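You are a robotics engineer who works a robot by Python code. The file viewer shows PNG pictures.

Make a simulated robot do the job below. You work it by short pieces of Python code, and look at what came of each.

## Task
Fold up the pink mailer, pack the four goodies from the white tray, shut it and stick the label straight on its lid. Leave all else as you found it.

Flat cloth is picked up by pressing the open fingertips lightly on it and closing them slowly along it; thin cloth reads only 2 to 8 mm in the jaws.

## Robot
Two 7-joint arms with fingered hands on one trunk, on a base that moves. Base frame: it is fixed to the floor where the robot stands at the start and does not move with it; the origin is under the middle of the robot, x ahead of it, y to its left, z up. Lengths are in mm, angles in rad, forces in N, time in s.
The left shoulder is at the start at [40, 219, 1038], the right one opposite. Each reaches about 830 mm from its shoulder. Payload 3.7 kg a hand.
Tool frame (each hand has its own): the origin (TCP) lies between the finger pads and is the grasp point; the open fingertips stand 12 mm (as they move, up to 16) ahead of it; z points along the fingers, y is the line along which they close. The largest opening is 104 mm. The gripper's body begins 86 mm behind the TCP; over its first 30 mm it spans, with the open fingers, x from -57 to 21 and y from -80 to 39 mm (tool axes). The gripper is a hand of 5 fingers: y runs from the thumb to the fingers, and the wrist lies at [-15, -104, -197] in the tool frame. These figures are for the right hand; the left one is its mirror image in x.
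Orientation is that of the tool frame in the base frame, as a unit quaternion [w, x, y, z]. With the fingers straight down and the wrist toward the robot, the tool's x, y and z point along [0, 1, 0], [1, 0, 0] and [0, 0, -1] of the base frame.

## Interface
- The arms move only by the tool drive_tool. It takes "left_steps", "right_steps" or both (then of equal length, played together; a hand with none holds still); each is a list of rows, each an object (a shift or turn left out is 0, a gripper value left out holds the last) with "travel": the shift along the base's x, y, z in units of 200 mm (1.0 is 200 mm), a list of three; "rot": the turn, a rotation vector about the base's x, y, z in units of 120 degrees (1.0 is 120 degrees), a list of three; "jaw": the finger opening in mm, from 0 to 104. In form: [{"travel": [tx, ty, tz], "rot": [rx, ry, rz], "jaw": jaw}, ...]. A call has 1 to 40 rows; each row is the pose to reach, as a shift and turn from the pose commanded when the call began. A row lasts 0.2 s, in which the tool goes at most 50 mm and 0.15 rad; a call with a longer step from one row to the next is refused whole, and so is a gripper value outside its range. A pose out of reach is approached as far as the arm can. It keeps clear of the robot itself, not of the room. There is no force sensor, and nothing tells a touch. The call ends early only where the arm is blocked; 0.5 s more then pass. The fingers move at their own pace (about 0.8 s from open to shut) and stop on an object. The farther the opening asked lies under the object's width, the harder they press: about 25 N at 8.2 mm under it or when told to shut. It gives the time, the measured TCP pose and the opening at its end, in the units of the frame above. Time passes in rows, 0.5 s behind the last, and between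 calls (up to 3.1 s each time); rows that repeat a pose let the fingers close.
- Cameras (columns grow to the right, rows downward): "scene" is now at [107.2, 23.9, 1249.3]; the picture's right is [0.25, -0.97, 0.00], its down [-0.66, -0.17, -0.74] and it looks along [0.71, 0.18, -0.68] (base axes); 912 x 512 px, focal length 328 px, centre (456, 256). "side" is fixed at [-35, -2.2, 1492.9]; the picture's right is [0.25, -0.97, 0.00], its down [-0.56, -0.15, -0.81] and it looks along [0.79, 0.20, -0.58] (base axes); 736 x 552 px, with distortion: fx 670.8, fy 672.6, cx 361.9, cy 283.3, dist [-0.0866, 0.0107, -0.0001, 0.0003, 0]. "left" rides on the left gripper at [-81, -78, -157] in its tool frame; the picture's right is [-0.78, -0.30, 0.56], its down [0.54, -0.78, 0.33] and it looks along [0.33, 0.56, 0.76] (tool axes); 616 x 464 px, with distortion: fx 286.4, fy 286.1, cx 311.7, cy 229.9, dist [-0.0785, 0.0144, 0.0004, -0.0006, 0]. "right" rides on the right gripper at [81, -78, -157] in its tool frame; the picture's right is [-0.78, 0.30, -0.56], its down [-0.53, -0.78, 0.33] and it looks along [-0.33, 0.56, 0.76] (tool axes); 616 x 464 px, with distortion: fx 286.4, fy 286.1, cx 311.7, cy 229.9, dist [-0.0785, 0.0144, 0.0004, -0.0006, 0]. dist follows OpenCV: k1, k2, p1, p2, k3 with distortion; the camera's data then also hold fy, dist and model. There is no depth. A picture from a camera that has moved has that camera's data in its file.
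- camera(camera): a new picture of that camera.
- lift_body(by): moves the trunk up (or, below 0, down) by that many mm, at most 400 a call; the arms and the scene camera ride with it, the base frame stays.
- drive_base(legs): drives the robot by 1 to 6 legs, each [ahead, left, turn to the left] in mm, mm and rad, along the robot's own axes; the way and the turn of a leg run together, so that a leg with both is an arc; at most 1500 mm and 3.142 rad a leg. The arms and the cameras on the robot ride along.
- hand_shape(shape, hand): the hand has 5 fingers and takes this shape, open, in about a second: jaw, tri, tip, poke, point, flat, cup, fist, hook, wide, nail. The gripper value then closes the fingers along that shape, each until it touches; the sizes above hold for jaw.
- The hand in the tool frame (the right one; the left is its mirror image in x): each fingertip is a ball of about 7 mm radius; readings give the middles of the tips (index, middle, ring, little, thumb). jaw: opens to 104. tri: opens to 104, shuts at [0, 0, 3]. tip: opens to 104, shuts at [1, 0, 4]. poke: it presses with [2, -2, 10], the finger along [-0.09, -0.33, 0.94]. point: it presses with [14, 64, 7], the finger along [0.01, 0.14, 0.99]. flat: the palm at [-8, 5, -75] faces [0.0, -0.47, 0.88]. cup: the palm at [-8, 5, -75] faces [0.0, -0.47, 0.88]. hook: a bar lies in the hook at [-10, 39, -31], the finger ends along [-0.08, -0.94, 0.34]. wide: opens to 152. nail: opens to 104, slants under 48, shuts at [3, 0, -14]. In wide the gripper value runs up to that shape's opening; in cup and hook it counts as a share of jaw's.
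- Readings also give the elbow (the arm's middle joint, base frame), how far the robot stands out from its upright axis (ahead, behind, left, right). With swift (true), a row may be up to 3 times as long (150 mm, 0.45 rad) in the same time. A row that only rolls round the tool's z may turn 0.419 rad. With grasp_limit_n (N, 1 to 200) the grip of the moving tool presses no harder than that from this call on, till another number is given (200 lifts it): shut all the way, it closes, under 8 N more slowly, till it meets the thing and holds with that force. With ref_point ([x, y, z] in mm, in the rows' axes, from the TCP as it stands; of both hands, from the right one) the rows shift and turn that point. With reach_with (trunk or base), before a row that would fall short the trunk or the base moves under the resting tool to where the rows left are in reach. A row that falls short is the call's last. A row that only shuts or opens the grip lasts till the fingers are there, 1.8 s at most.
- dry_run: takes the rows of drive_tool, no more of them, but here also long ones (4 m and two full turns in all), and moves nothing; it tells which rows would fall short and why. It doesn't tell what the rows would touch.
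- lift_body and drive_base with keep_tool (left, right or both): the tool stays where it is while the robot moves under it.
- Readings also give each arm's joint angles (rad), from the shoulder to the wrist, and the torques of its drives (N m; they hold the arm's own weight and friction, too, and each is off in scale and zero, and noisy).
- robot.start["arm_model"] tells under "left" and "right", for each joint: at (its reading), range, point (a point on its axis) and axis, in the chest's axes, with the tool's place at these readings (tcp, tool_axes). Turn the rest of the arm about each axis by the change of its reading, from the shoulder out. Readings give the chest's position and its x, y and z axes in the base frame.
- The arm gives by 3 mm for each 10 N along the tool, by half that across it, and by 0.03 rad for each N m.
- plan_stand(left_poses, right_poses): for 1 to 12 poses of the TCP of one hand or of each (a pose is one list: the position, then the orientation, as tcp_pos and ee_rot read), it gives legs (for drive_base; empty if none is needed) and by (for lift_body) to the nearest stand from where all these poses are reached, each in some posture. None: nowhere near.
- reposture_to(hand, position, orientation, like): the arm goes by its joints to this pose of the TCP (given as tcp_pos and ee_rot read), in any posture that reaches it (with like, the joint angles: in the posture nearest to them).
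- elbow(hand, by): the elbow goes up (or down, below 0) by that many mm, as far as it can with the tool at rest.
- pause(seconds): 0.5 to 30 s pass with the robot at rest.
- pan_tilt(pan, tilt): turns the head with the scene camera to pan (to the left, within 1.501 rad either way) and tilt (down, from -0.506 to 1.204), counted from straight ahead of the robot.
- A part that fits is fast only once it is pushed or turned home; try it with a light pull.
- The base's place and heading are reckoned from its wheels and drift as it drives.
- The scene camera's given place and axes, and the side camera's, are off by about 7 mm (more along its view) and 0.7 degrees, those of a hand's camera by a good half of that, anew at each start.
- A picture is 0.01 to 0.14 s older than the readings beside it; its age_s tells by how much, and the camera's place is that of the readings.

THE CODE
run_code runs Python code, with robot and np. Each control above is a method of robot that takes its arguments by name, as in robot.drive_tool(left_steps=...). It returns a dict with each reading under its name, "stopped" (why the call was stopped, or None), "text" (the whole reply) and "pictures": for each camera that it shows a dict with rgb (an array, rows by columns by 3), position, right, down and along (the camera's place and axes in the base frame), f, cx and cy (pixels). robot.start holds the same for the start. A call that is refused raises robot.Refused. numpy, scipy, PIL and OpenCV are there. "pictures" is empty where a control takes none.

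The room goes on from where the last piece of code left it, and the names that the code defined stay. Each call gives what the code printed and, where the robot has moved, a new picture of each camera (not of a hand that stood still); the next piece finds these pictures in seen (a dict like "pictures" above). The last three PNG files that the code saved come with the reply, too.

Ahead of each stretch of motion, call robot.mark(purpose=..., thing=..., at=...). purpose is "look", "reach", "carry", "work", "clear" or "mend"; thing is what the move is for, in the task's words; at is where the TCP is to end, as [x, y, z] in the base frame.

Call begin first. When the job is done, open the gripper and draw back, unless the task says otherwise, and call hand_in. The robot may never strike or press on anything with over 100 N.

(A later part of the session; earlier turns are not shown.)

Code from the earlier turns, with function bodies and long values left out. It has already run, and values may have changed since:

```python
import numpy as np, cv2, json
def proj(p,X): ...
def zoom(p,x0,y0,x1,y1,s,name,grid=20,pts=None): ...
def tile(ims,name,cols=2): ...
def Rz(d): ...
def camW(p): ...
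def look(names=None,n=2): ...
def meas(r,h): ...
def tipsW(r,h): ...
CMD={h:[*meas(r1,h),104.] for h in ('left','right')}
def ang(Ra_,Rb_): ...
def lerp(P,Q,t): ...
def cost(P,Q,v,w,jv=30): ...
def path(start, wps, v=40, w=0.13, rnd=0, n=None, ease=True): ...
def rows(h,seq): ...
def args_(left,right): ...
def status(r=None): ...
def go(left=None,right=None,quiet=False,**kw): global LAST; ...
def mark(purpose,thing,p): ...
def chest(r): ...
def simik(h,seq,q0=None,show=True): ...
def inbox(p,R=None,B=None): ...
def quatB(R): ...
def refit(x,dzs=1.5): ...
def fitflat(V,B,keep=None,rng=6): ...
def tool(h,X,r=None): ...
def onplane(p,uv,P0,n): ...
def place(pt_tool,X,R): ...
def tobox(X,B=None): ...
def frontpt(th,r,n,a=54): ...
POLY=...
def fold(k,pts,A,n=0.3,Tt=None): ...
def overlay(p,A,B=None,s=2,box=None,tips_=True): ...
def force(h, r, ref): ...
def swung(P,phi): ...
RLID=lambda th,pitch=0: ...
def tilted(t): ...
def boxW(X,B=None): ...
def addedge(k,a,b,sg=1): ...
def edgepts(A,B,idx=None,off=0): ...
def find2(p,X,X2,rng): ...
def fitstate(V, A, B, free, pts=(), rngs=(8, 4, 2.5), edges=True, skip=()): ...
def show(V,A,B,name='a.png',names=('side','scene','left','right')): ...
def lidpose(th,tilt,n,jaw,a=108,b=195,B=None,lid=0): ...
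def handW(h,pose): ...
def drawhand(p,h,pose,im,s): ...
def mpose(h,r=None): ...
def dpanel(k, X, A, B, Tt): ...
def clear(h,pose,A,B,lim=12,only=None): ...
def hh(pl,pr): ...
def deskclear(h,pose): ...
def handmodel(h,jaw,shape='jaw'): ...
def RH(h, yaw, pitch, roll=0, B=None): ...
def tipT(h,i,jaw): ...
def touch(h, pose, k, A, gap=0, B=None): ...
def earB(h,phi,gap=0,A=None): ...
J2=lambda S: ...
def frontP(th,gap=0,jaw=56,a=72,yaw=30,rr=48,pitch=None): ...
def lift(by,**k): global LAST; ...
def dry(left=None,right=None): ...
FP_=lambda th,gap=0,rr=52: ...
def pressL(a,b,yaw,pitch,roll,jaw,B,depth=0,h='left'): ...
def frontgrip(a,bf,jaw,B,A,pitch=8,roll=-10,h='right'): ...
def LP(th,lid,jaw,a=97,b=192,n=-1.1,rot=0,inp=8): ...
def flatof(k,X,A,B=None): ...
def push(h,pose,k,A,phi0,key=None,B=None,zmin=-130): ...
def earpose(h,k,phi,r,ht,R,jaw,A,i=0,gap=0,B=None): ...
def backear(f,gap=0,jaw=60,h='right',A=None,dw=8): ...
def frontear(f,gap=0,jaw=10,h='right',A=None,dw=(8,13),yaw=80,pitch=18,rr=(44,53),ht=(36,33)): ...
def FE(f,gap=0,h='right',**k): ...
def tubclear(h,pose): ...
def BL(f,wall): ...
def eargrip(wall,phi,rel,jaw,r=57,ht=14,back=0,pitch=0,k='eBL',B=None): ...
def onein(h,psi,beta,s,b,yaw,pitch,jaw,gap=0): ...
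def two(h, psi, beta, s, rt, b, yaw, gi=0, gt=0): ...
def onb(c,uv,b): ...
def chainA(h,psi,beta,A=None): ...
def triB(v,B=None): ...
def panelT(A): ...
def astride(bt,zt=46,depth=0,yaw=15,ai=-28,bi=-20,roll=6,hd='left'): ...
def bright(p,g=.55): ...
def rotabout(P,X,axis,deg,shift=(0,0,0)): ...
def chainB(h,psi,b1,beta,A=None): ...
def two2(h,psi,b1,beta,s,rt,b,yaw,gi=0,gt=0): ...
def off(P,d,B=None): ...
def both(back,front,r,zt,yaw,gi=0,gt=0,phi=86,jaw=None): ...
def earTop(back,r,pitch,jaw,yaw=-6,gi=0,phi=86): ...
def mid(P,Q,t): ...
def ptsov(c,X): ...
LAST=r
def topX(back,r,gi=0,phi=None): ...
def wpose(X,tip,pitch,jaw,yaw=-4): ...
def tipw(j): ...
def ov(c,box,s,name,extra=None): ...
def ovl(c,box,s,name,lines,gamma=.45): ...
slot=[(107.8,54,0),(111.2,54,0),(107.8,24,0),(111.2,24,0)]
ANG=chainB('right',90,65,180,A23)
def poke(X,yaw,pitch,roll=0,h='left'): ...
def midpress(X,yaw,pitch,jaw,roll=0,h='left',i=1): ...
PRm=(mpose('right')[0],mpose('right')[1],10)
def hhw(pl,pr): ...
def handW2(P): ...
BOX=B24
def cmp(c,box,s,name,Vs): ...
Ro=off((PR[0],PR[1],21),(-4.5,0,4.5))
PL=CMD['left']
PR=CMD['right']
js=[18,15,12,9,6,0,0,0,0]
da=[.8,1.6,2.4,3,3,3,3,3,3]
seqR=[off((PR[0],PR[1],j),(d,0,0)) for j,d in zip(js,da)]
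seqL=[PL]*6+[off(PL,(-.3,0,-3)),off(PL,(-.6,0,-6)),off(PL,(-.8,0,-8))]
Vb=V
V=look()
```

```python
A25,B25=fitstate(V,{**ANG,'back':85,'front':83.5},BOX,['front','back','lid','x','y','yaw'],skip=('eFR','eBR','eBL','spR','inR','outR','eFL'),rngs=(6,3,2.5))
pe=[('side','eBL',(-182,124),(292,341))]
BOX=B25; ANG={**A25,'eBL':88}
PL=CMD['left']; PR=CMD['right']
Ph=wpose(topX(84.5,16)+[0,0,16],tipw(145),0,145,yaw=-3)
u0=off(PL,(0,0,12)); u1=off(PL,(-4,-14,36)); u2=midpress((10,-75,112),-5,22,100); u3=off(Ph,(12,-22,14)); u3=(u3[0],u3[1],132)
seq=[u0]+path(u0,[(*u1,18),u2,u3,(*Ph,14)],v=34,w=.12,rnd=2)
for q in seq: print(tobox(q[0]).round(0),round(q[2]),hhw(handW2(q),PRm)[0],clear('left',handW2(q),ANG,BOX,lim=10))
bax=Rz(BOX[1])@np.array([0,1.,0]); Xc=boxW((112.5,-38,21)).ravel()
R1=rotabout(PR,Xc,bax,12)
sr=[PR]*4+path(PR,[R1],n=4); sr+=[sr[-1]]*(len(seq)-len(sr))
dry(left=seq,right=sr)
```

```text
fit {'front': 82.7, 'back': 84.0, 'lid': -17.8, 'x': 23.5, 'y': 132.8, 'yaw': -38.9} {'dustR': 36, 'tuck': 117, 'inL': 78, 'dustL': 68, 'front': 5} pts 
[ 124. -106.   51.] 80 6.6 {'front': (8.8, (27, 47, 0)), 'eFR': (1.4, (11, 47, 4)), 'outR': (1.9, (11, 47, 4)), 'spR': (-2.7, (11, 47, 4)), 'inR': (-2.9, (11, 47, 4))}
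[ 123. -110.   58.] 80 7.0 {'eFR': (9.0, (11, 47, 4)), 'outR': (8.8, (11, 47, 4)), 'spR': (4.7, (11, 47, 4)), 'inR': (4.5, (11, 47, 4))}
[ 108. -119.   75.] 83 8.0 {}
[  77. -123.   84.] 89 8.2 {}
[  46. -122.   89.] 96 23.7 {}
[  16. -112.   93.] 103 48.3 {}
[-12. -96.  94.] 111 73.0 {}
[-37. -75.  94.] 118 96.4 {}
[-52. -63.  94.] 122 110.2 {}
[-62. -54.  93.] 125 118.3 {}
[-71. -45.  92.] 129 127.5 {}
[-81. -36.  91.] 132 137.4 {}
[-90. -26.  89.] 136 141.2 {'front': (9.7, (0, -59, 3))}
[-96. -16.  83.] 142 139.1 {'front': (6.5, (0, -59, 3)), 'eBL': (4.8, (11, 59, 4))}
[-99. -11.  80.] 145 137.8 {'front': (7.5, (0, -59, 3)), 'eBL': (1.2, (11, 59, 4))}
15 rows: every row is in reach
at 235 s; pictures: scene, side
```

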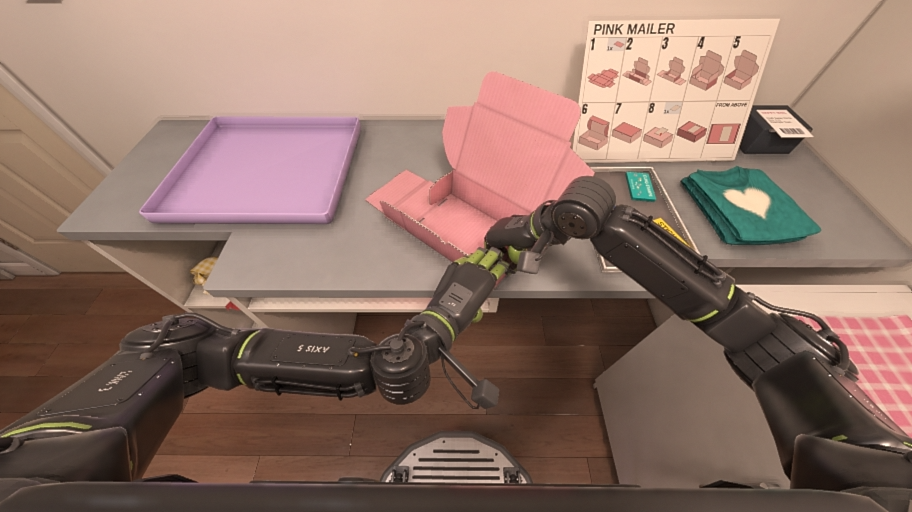

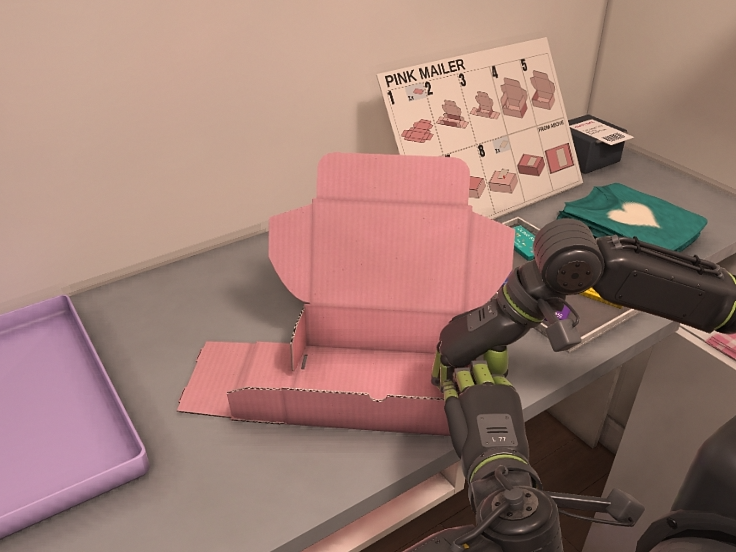

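```python
u1=off(PL,(-4,-24,36)); u2=midpress((10,-85,112),-5,22,100)
seq=[u0]+path(u0,[(*u1,18),u2,u3,(*Ph,14)],v=34,w=.12,rnd=2)
sr=[PR]*4+path(PR,[R1],n=4); sr+=[sr[-1]]*(len(seq)-len(sr))
mark('mend','front and back walls of the pink mailer',Ph[0])
go(left=seq,right=sr)
V=look(); V['left']=look(['left'],n=6)['left']
A26,B26=fitstate(V,ANG,BOX,['front','back','lid','x','y','yaw'],skip=('eFR','eBR','eBL','spR','inR','outR','eFL'),rngs=(6,3,2.5))
BOX=B26; ANG=A26
c0=proj(V['left'],boxW((109,50,0)))[0].astype(int)
ovl('left',(c0[0]-35,c0[1]-35,min(616,c0[0]+45),c0[1]+45),12,'a.png',[(slot,(0,255,0))],gamma=.6)
E=fold('eBL',POLY['eBL'],ANG,n=-1.1)
zoom(V['left'],230,150,390,310,6,'b.png',10,pts=np.r_[ptsov('left',E),proj(V['left'],np.array(tipsW(LAST,'left')))])
zoom(V['side'],455,375,505,425,18,'c.png',5)
print([tobox(t).round(1) for t in tipsW(LAST,'left')],topX(ANG['back'],16).round(1))
```

```text
left p [-60.3 183.7  77.2] err [ 0.4 -2.4 -2.6] rot err [-0.2  0.1 -0.2] gap 143.9 q [ 1.39  0.49 -1.52  1.42  1.19 -0.91  0.39]
   tips [[-5.2, 78.9, -10.8], [11.7, 79.4, -10.2], [27.7, 79.7, -14.5], [44.4, 72.0, -31.9], [-0.1, -79.5, -12.1]] tq [15.61, 0.41, 6.48, 0.8, -0.36, 0.85, 0.06]
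right p [87.4 28.5 23.4] err [ 2.8 -0.8  0.9] rot err [-0.2  0.1  0. ] gap 10.5 q [ 0.58  0.72 -0.8   2.02  0.92 -1.08  0.02]
   tips [[5.0, 11.9, 3.7], [-11.6, 10.5, 1.9], [-27.2, 9.5, -1.2], [-44.3, 10.0, -12.0], [-0.5, -5.3, 1.0]] tq [12.64, 4.01, 3.03, 3.6, -0.03, 1.24, 0.07]
t 238.3 stopped None chest [213.2, -248.2, 1208.4]
fit {'front': 82.8, 'back': 83.1, 'lid': -17.2, 'x': 31.6, 'y': 137.7, 'yaw': -44.2} {'front': 11, 'dustR': 41, 'tuck': 82, 'inL': 60, 'dustL': 96} pts 
[array([-104. ,   47.8,   87.7]), array([-120.8,   45.9,   87. ]), array([-136.7,   44. ,   91.3]), array([-152.2,   34.1,  108.7]), array([ -86.7, -109.7,   89.6])] [-114.    67.    72.6]
at 238 s; pictures: scene, right, left, side, a.png, b.png, c.png
```

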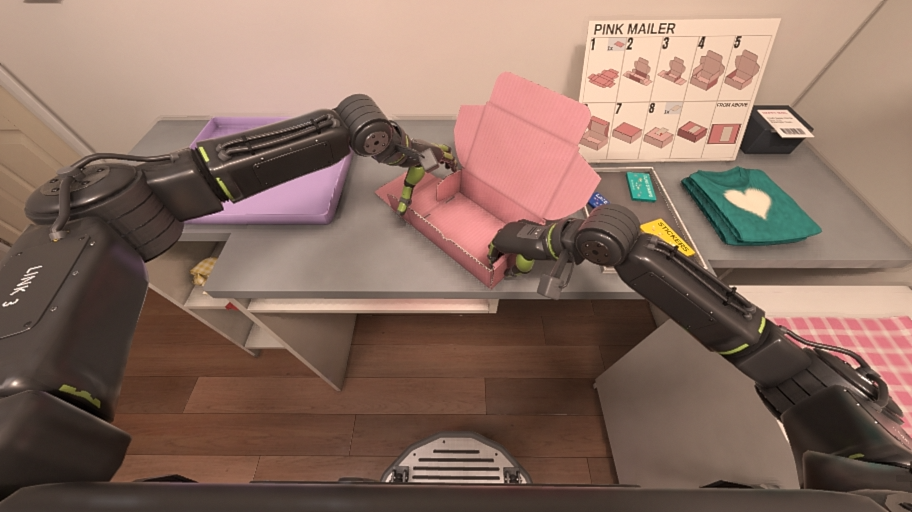

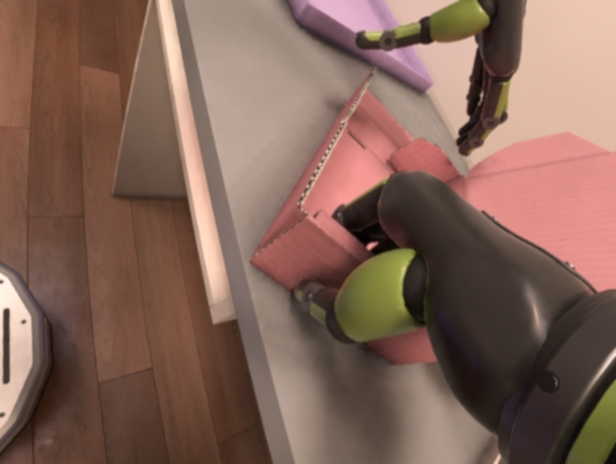

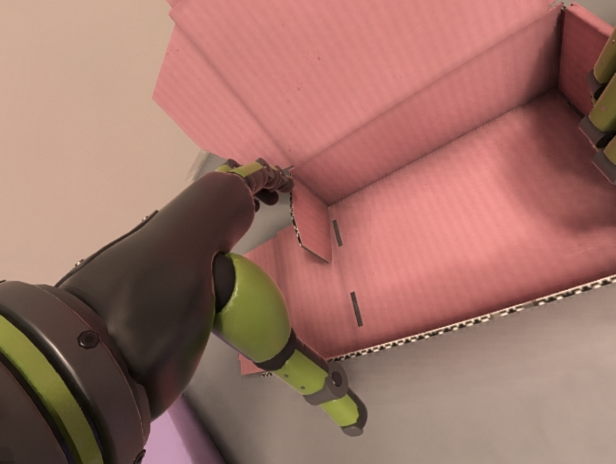

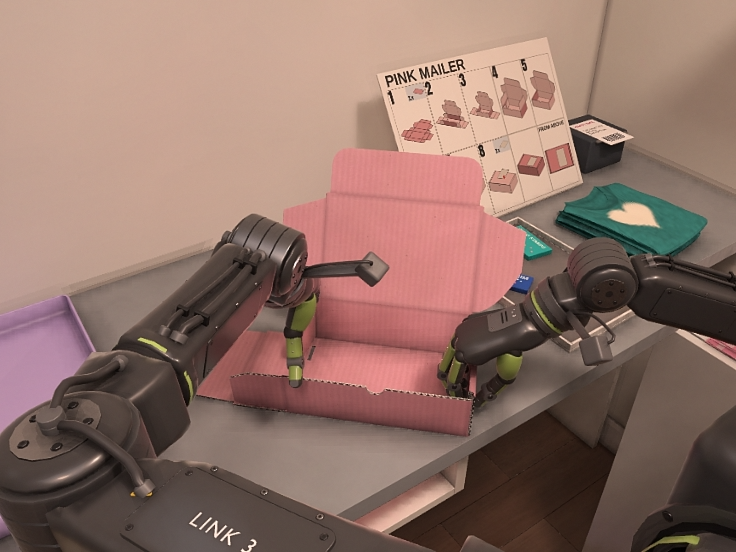

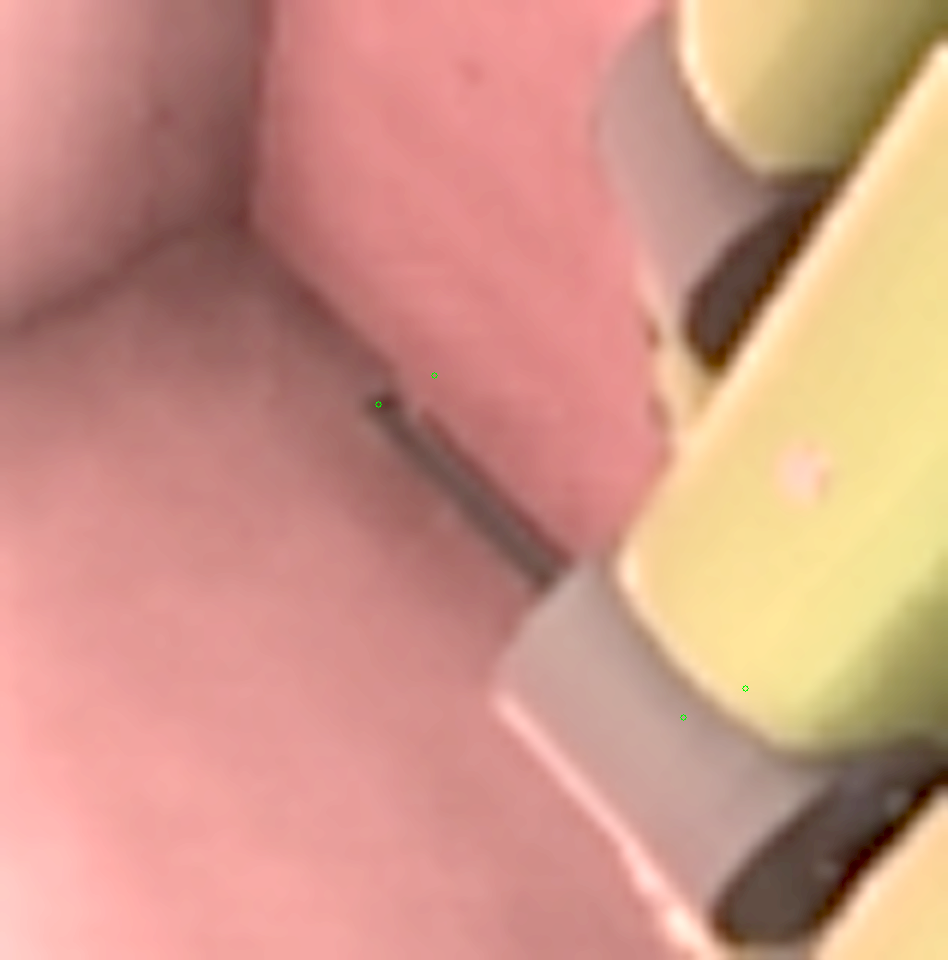

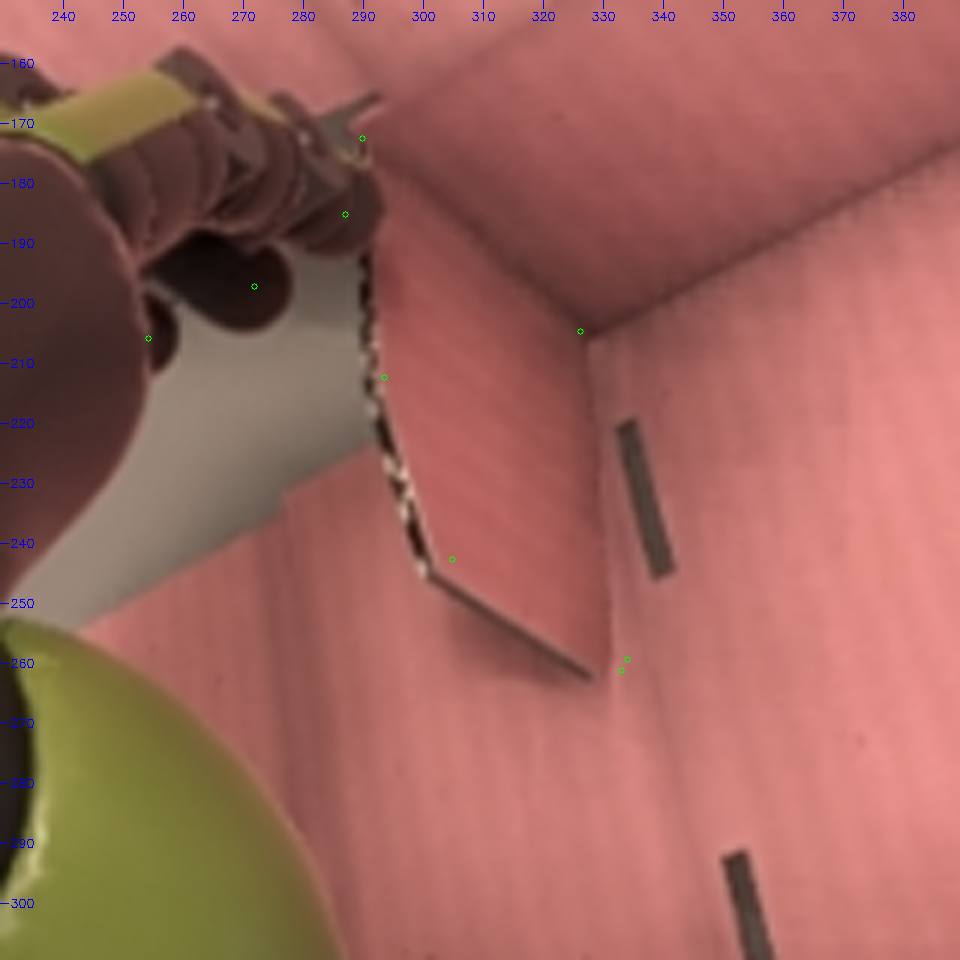

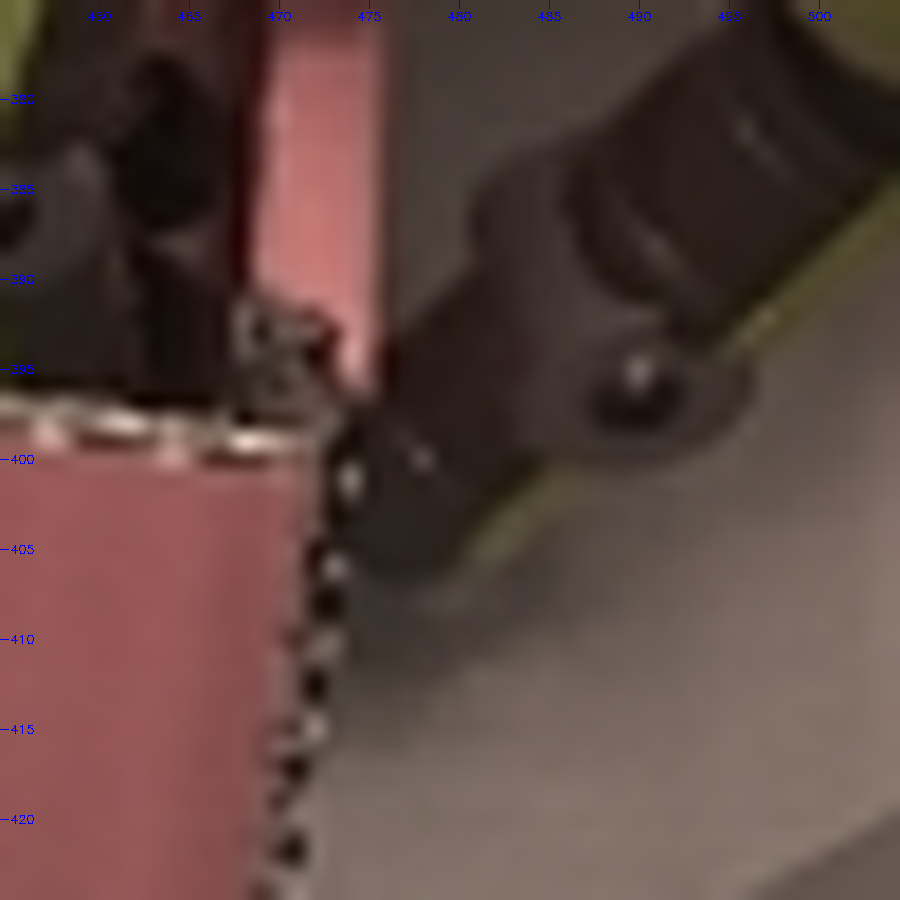

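```python
ANG.update(eBL=85,back=84,front=83.7)
mark('work','front and back walls of the pink mailer',CMD['left'][0])
go(right=[CMD['right']],grasp_limit_n=6,quiet=True)
tp=np.array([11.5,79.4,-10.2]); dx=np.array([1.3,1.,0])
Hh=wpose(topX(84,16)+dx+[0,0,10],tp,0,145,-3)
seq=path(CMD['left'],[Hh],v=8,w=.06)
go(left=seq)
V=look()
A27,B27=fitstate(V,ANG,BOX,['front','back','lid','x','y','yaw'],skip=('eFR','eBR','eBL','spR','inR','outR','eFL'),rngs=(6,3,2.5))
BOX=B27; ANG=A27
E=fold('eBL',POLY['eBL'],ANG,n=-1.1)
zoom(V['left'],230,150,390,310,6,'b.png',10,pts=np.r_[ptsov('left',E),proj(V['left'],np.array(tipsW(LAST,'left')))])
print([tobox(t).round(1) for t in tipsW(LAST,'left')],topX(ANG['back'],16).round(1))
c0=proj(V['left'],boxW((109,50,0)))[0].astype(int)
ovl('left',(c0[0]-35,c0[1]-35,min(616,c0[0]+45),c0[1]+45),12,'a.png',[(slot,(0,255,0))],gamma=.6)
```

```text
left p [-47.7 196.8  69.7] err [-1.  -0.8 -2.5] rot err [-0.   0.1 -0.3] gap 143.9 q [ 1.38  0.43 -1.5   1.3   1.28 -0.87  0.19]
   tips [[-5.2, 78.9, -10.8], [11.7, 79.4, -10.2], [27.7, 79.7, -14.5], [44.5, 73.2, -32.0], [-0.1, -79.5, -12.1]] tq [16.02, -0.15, 6.38, 0.55, -0.2, 0.85, 0.01]
right p [86.9 29.1 24.5] err [ 2.3 -0.2  2. ] rot err [-0.   0.3 -0.2] gap 10.3 q [ 0.58  0.72 -0.8   2.02  0.92 -1.08  0.02]
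   tips [[6.2, 12.4, 3.9], [-11.6, 10.5, 1.9], [-27.4, 10.1, 0.4], [-42.9, 8.2, -12.6], [-0.1, -9.3, 1.9]] tq [12.19, 3.8, 2.6, 3.38, 0.1, 0.99, -0.02]
t 240.4 stopped None chest [213.2, -248.4, 1208.4]
fit {'front': 85.1, 'back': 82.8, 'lid': -16.6, 'x': 31.8, 'y': 136.2, 'yaw': -43.8} {'front': 27, 'dustR': 42, 'tuck': 85, 'inL': 47, 'dustL': 82} pts 
[array([-97.3,  67.6,  80.4]), array([-114.2,   67.4,   79.8]), array([-130.2,   67.1,   84.1]), array([-146.7,   60. ,  101.7]), array([-96. , -90.8,  81.9])] [-114.9   67.5   72.6]
at 240 s; pictures: scene, left, side, b.png, a.png
```

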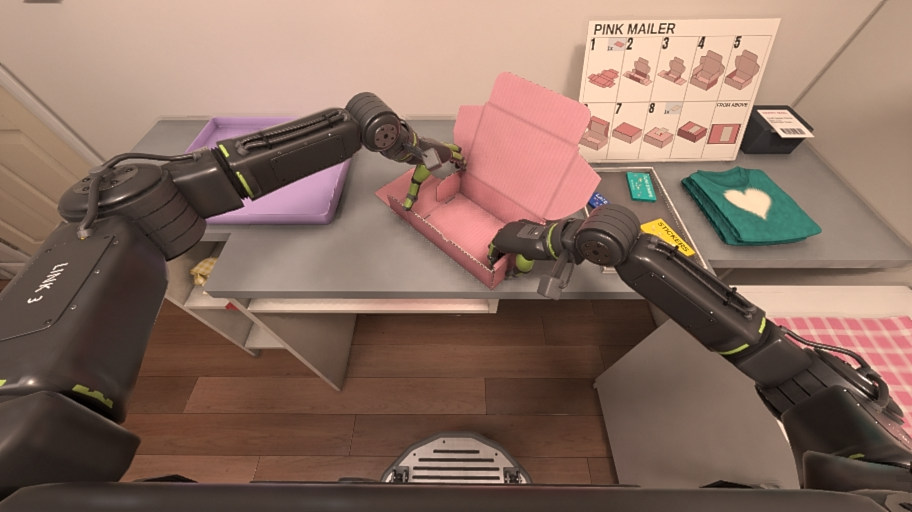

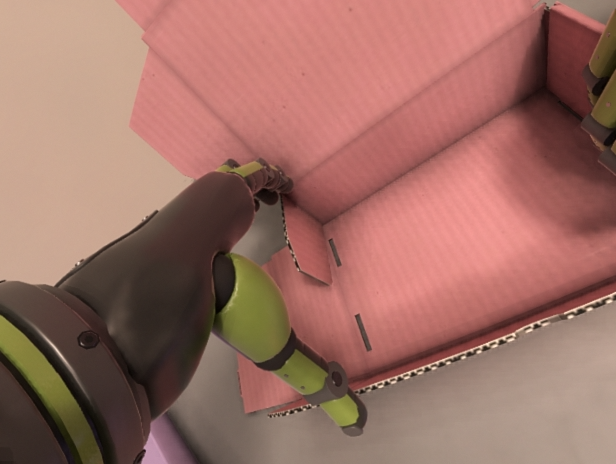

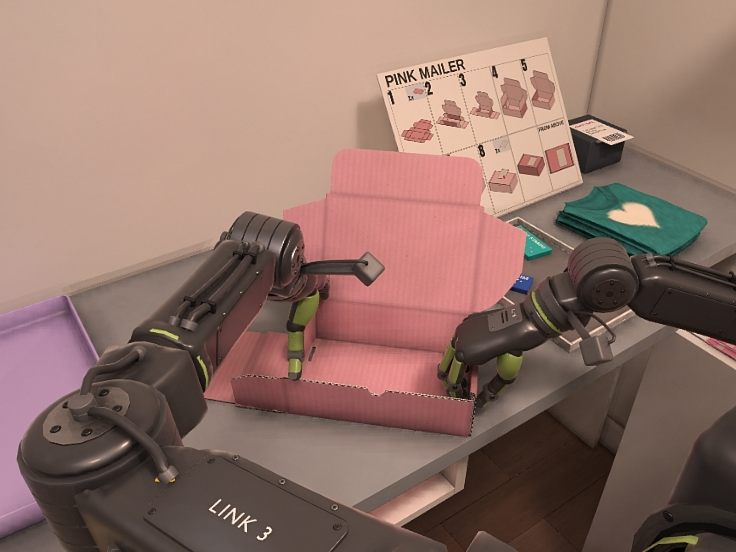

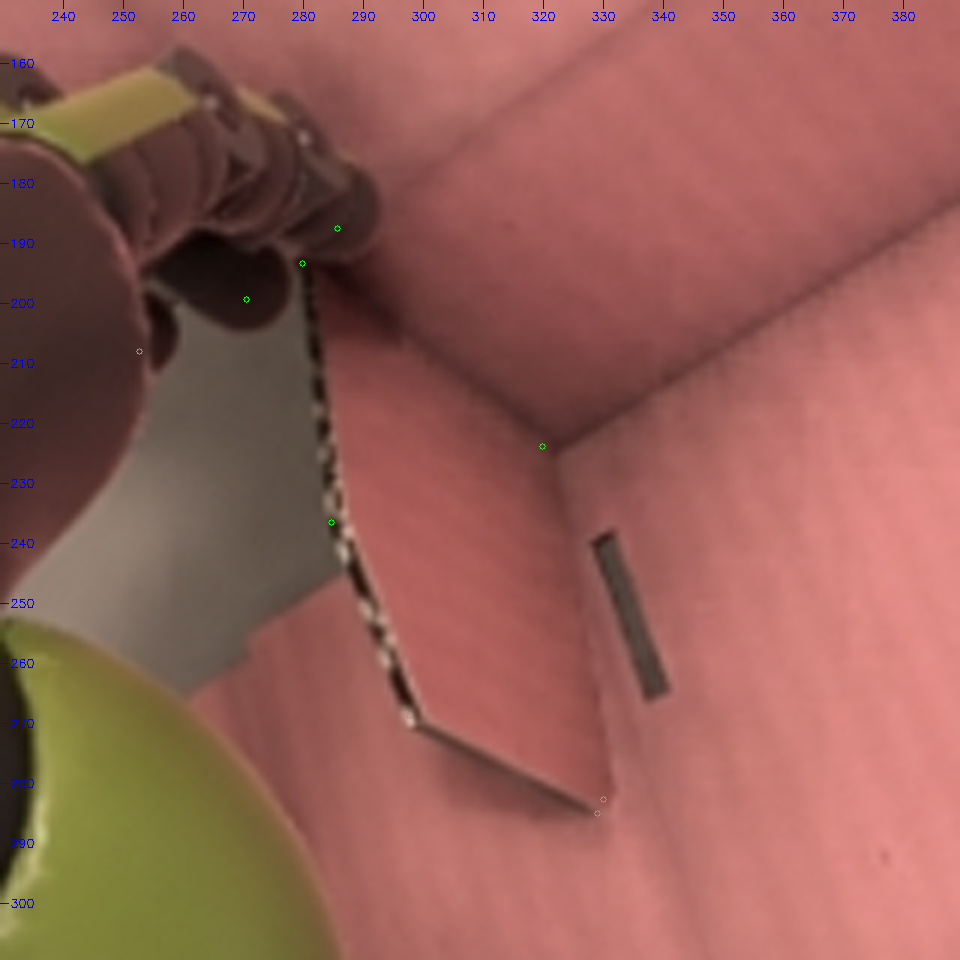

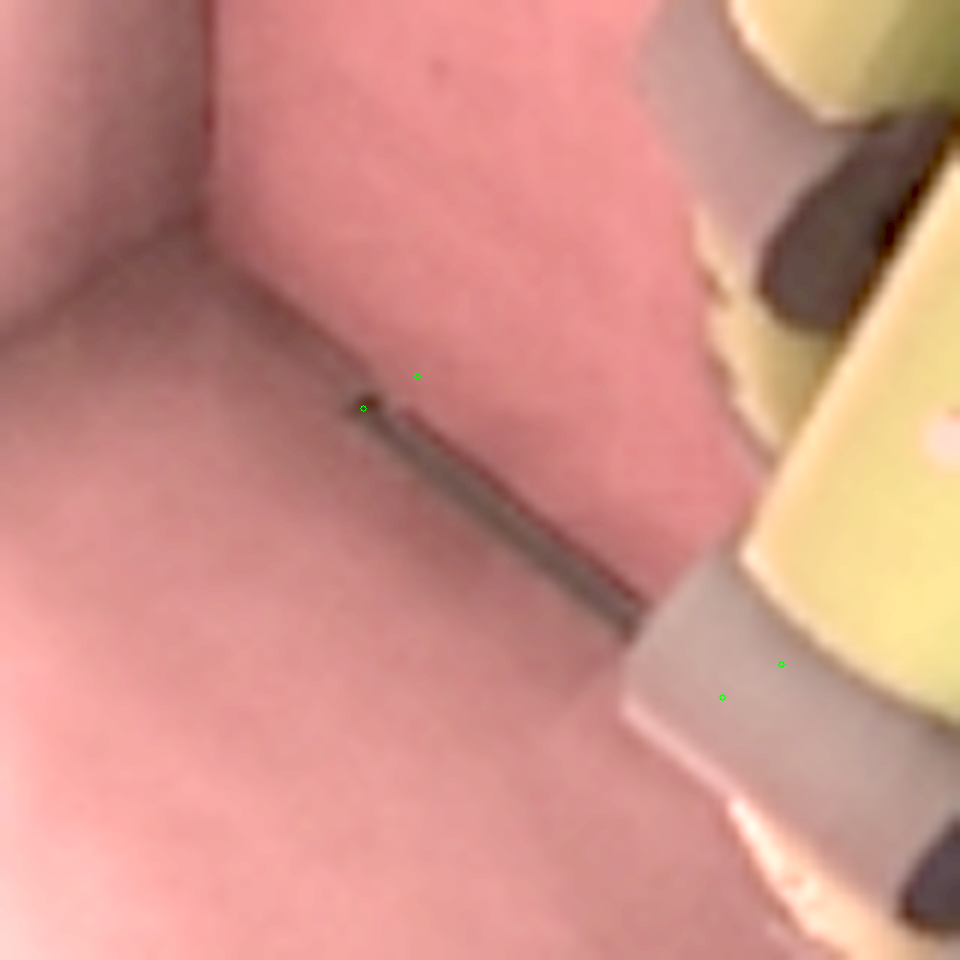

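```python
dx=np.array([1.0,1.,1.5])
Q=[wpose(topX(83.5,16,1.5)+dx,tp,0,145,-3),wpose(topX(83.5,16,-1.5)+dx,tp,0,145,-3),wpose(topX(87.5,16,-3)+dx,tp,1.5,145,-3),wpose(topX(91,16,-4.5)+dx,tp,3,145,-3)]
seq=path(CMD['left'],[(*Q[0],6)]+[(*q,3.5) for q in Q[1:]],w=.1); print(len(seq))
mark('work','front and back walls of the pink mailer',Q[-1][0])
go(left=seq)
print([tobox(t).round(1) for t in tipsW(LAST,'left')])
dz_=(mpose('left')[0]-CMD['left'][0])[2]
if dz_>-.5:
    P=Q[-1]; go(left=[(P[0],P[1],j) for j in (141.5,138,134.5,131,127.5)])
V=look(); V['left']=look(['left'],n=4)['left']
A28,B28=fitstate(V,{**ANG,'back':90,'front':89},BOX,['front','back','lid','x','y','yaw'],skip=('eFR','eBR','eBL','spR','inR','outR','eFL'),rngs=(6,3,2.5))
print([tobox(t,B28).round(1) for t in tipsW(LAST,'left')]);print([tobox(t,B28).round(1) for t in tipsW(LAST,'right')])
BOX=B28; ANG=A28
def slotview(name='a.png'):
    c0=proj(V['left'],boxW((109,50,0)))[0].astype(int)
    ovl('left',(c0[0]-35,c0[1]-35,min(616,c0[0]+45),c0[1]+45),10,name,[(slot,(0,255,0))],gamma=.6)
slotview(); zoom(V['right'],230,170,370,310,6,'c.png',10); zoom(V['side'],455,375,505,425,16,'b.png',5)
```

```text
7
left p [-53.6 188.   55.3] err [-0.8 -2.   1.8] rot err [ 0.5 -0.3 -0.1] gap 145.9 q [ 1.32  0.49 -1.5   1.38  1.2  -0.79  0.25]
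   tips [[-5.7, 79.1, -12.0], [10.4, 82.3, -10.9], [27.7, 79.7, -14.5], [44.2, 73.3, -32.3], [-0.1, -79.5, -12.1]] tq [13.78, 0.68, 4.7, 0.96, -0.09, 0.15, 0.02]
right p [86.8 28.9 24.5] err [ 2.3 -0.3  2. ] rot err [-0.   0.3 -0.2] gap 10.3 q [ 0.58  0.72 -0.8   2.02  0.92 -1.08  0.02]
   tips [[6.2, 12.4, 3.9], [-11.6, 10.5, 1.9], [-27.4, 10.1, 0.4], [-42.9, 8.2, -12.6], [-0.1, -9.3, 1.9]] tq [12.5, 3.36, 2.64, 3.1, -0.01, 1.01, 0.05]
t 242.3 stopped None chest [212.9, -248.7, 1208.4]
[array([-95.7,  56.6,  72.2]), array([-111.9,   59. ,   71.3]), array([-129. ,   55.4,   74.8]), array([-145.1,   47. ,   92.2]), array([ -93.3, -101.8,   62.4])]
left p [-53.1 189.3  57.5] err [-0.3 -0.7  4. ] rot err [ 0.7 -0.4 -0. ] gap 137.5 q [ 1.32  0.49 -1.5   1.38  1.2  -0.78  0.25]
   tips [[-5.8, 74.4, -8.1], [10.7, 79.4, -10.4], [27.2, 72.3, -8.0], [41.6, 67.1, -26.4], [-0.4, -72.1, -6.0]] tq [13.27, 0.06, 4.08, 0.41, 0.01, 0.05, -0.02]
right p [86.7 28.8 24.5] err [ 2.2 -0.4  2. ] rot err [-0.   0.3 -0.2] gap 10.2 q [ 0.58  0.72 -0.8   2.02  0.92 -1.08  0.02]
   tips [[6.2, 12.4, 3.9], [-11.6, 10.5, 1.9], [-27.4, 10.1, 0.4], [-42.9, 8.2, -12.6], [-0.1, -9.3, 1.9]] tq [12.37, 3.33, 2.61, 2.97, -0.02, 1.03, 0.04]
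t 244.1 stopped None chest [212.8, -247.4, 1208.2]
fit {'front': 82.2, 'back': 83.2, 'lid': -16.9, 'x': 33.0, 'y': 136.7, 'yaw': -44.4} {'front': 16, 'dustR': 41, 'tuck': 81, 'inL': 40, 'dustL': 102} pts 
[array([-97. ,  51.3,  70.5]), array([-113.8,   55.1,   73.2]), array([-129.8,   47.2,   70.4]), array([-143.7,   39.9,   88.4]), array([-93.4, -94.8,  58.7])]
[array([101.8, -47. ,  22. ]), array([102.1, -29.1,  23.7]), array([101. , -13.3,  25.2]), array([102.7,   2.5,  37.9]), array([122.9, -38.5,  21.6])]
at 244 s; pictures: scene, left, side, a.png, c.png, b.png
```

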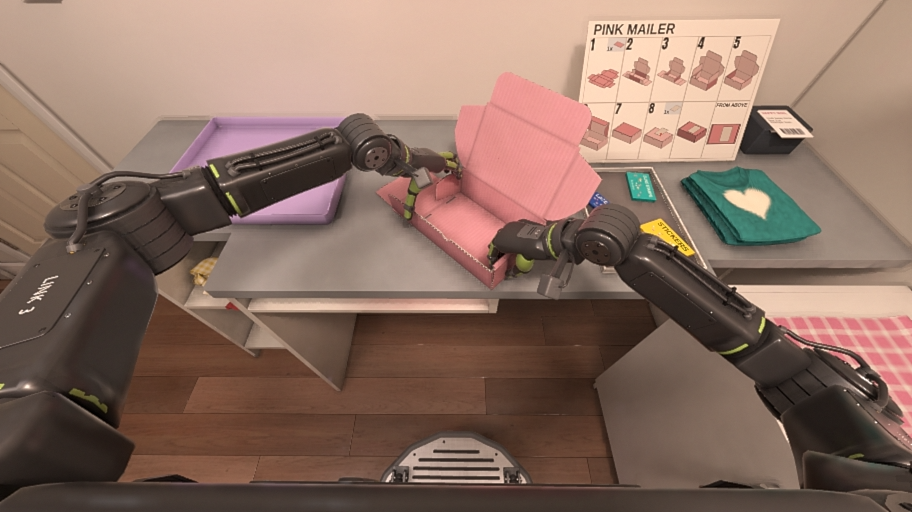

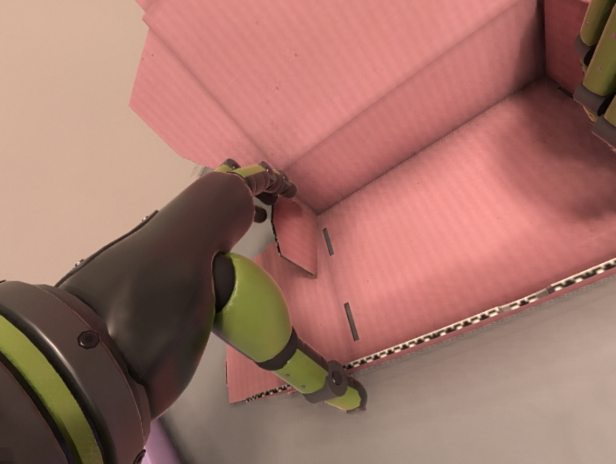

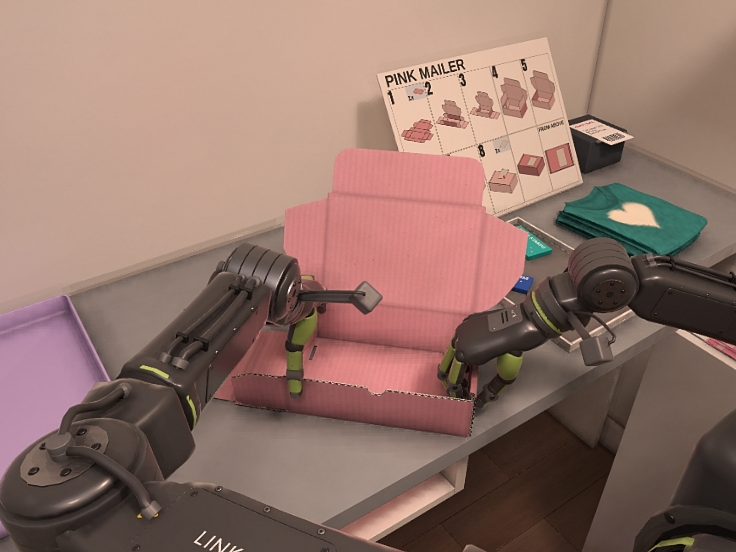

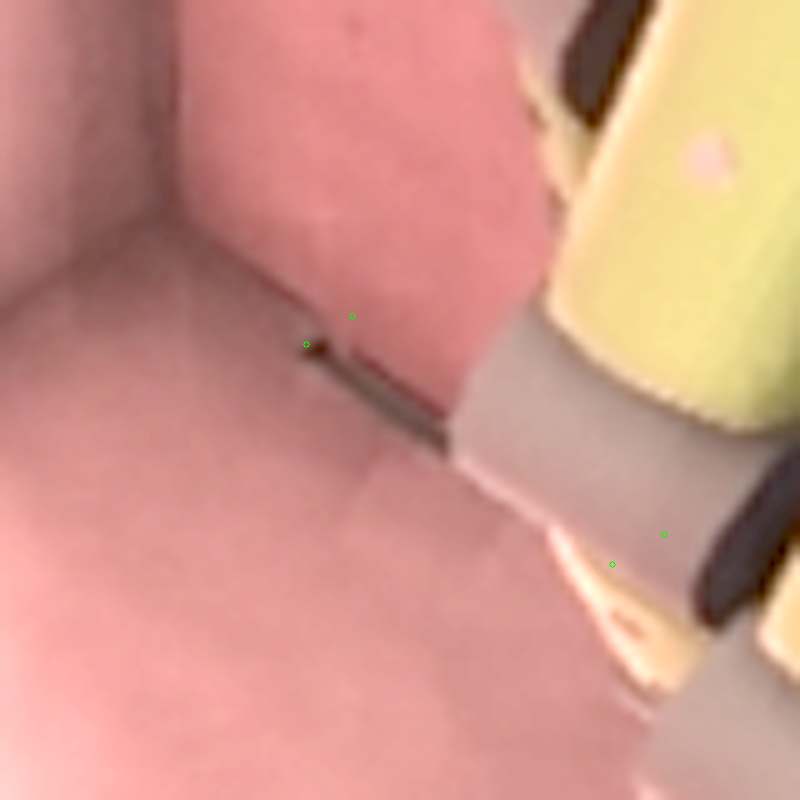

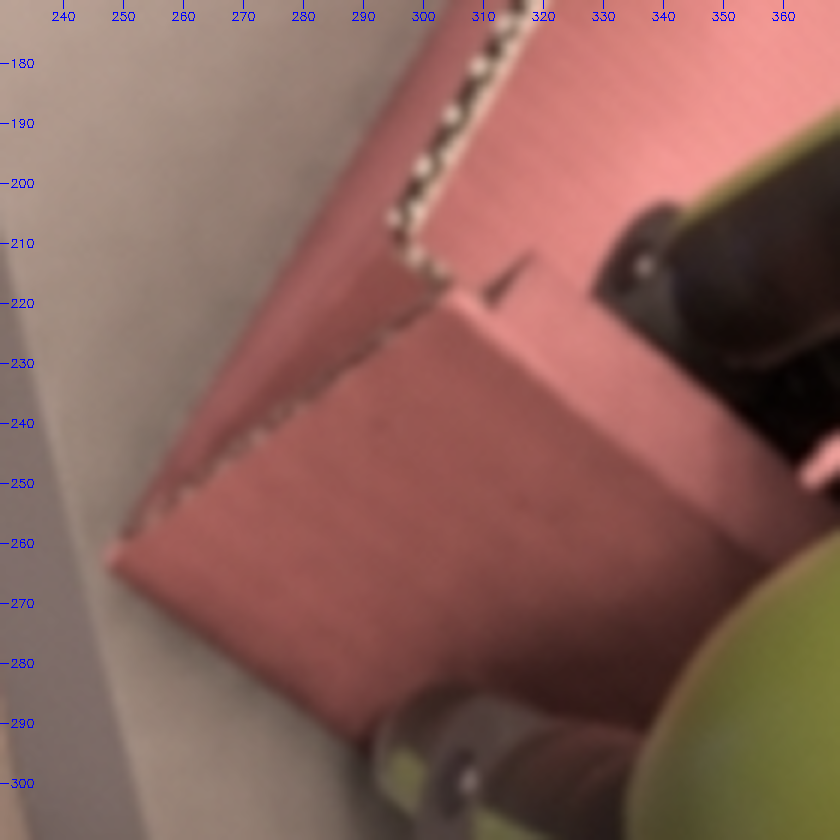

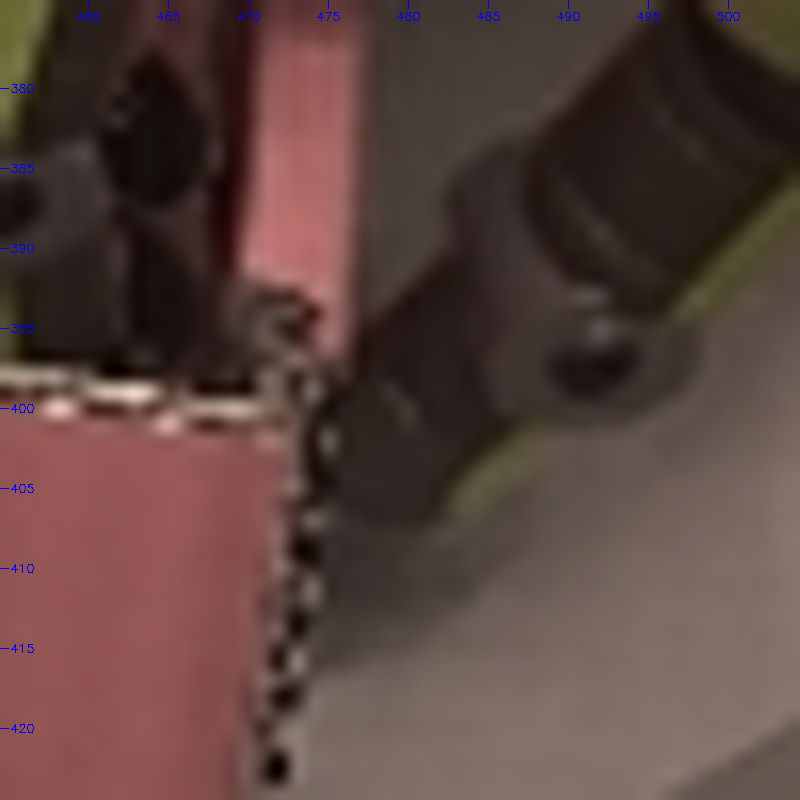

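```python
PR=CMD['right']
mark('work','right inner wall of the pink mailer',PR[0])
go(right=[off((PR[0],PR[1],16),(-1.5,0,0)),off((PR[0],PR[1],22),(-3.5,0,0))])
V=look(); V['left']=look(['left'],n=4)['left']
A29,B29=fitstate(V,{**ANG,'back':87,'front':86},BOX,['front','back','lid','x','y','yaw'],skip=('eFR','eBR','eBL','spR','inR','outR','eFL'),rngs=(6,3,2.5))
print([tobox(t,B29).round(1) for t in tipsW(LAST,'left')]);print([tobox(t,B29).round(1) for t in tipsW(LAST,'right')])
BOX=B29; ANG=A29
slotview(); zoom(V['right'],230,170,370,310,6,'c.png',10); zoom(V['side'],440,355,505,425,12,'b.png',5)
```

```text
left p [-53.8 189.9  57.2] err [-1.  -0.   3.7] rot err [ 1.  -0.8 -0.1] gap 132.8 q [ 1.32  0.49 -1.5   1.38  1.19 -0.78  0.25]
   tips [[-5.0, 70.8, -5.9], [11.5, 79.5, -9.0], [26.6, 69.8, -6.0], [43.5, 64.0, -24.4], [-0.4, -69.7, -3.5]] tq [12.28, 0.5, 3.91, 0.26, -0.09, -0.21, 0.09]
right p [83.1 32.5 24.5] err [1.  0.9 2. ] rot err [-0.2  0.3  0.1] gap 19.9 q [ 0.58  0.71 -0.8   2.    0.91 -1.08  0.02]
   tips [[7.3, 18.5, 4.5], [-11.0, 17.1, 2.7], [-27.2, 15.9, 0.3], [-42.8, 15.0, -11.7], [0.3, -16.4, 2.1]] tq [11.53, 4.01, 2.57, 3.42, 0.0, 0.97, 0.07]
t 245.0 stopped None chest [212.6, -247.4, 1208.2]
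fit {'front': 82.2, 'back': 84.6, 'lid': -17.4, 'x': 34.5, 'y': 136.6, 'yaw': -44.1} {'front': 11, 'dustR': 42, 'tuck': 81, 'inL': 39, 'dustL': 97} pts 
[array([-99.4,  47.2,  68.3]), array([-116.3,   54.8,   72. ]), array([-130.9,   44.5,   68.4]), array([-147.3,   36.5,   86.3]), array([-96.4, -92.7,  55.6])]
[array([ 89.3, -50.2,  22. ]), array([ 89. , -31.9,  23.6]), array([ 88.8, -15.6,  25.8]), array([89.3,  0.2, 37.6]), array([123.3, -39.7,  20.7])]
at 245 s; pictures: scene, right, left, side, a.png, c.png, b.png
```

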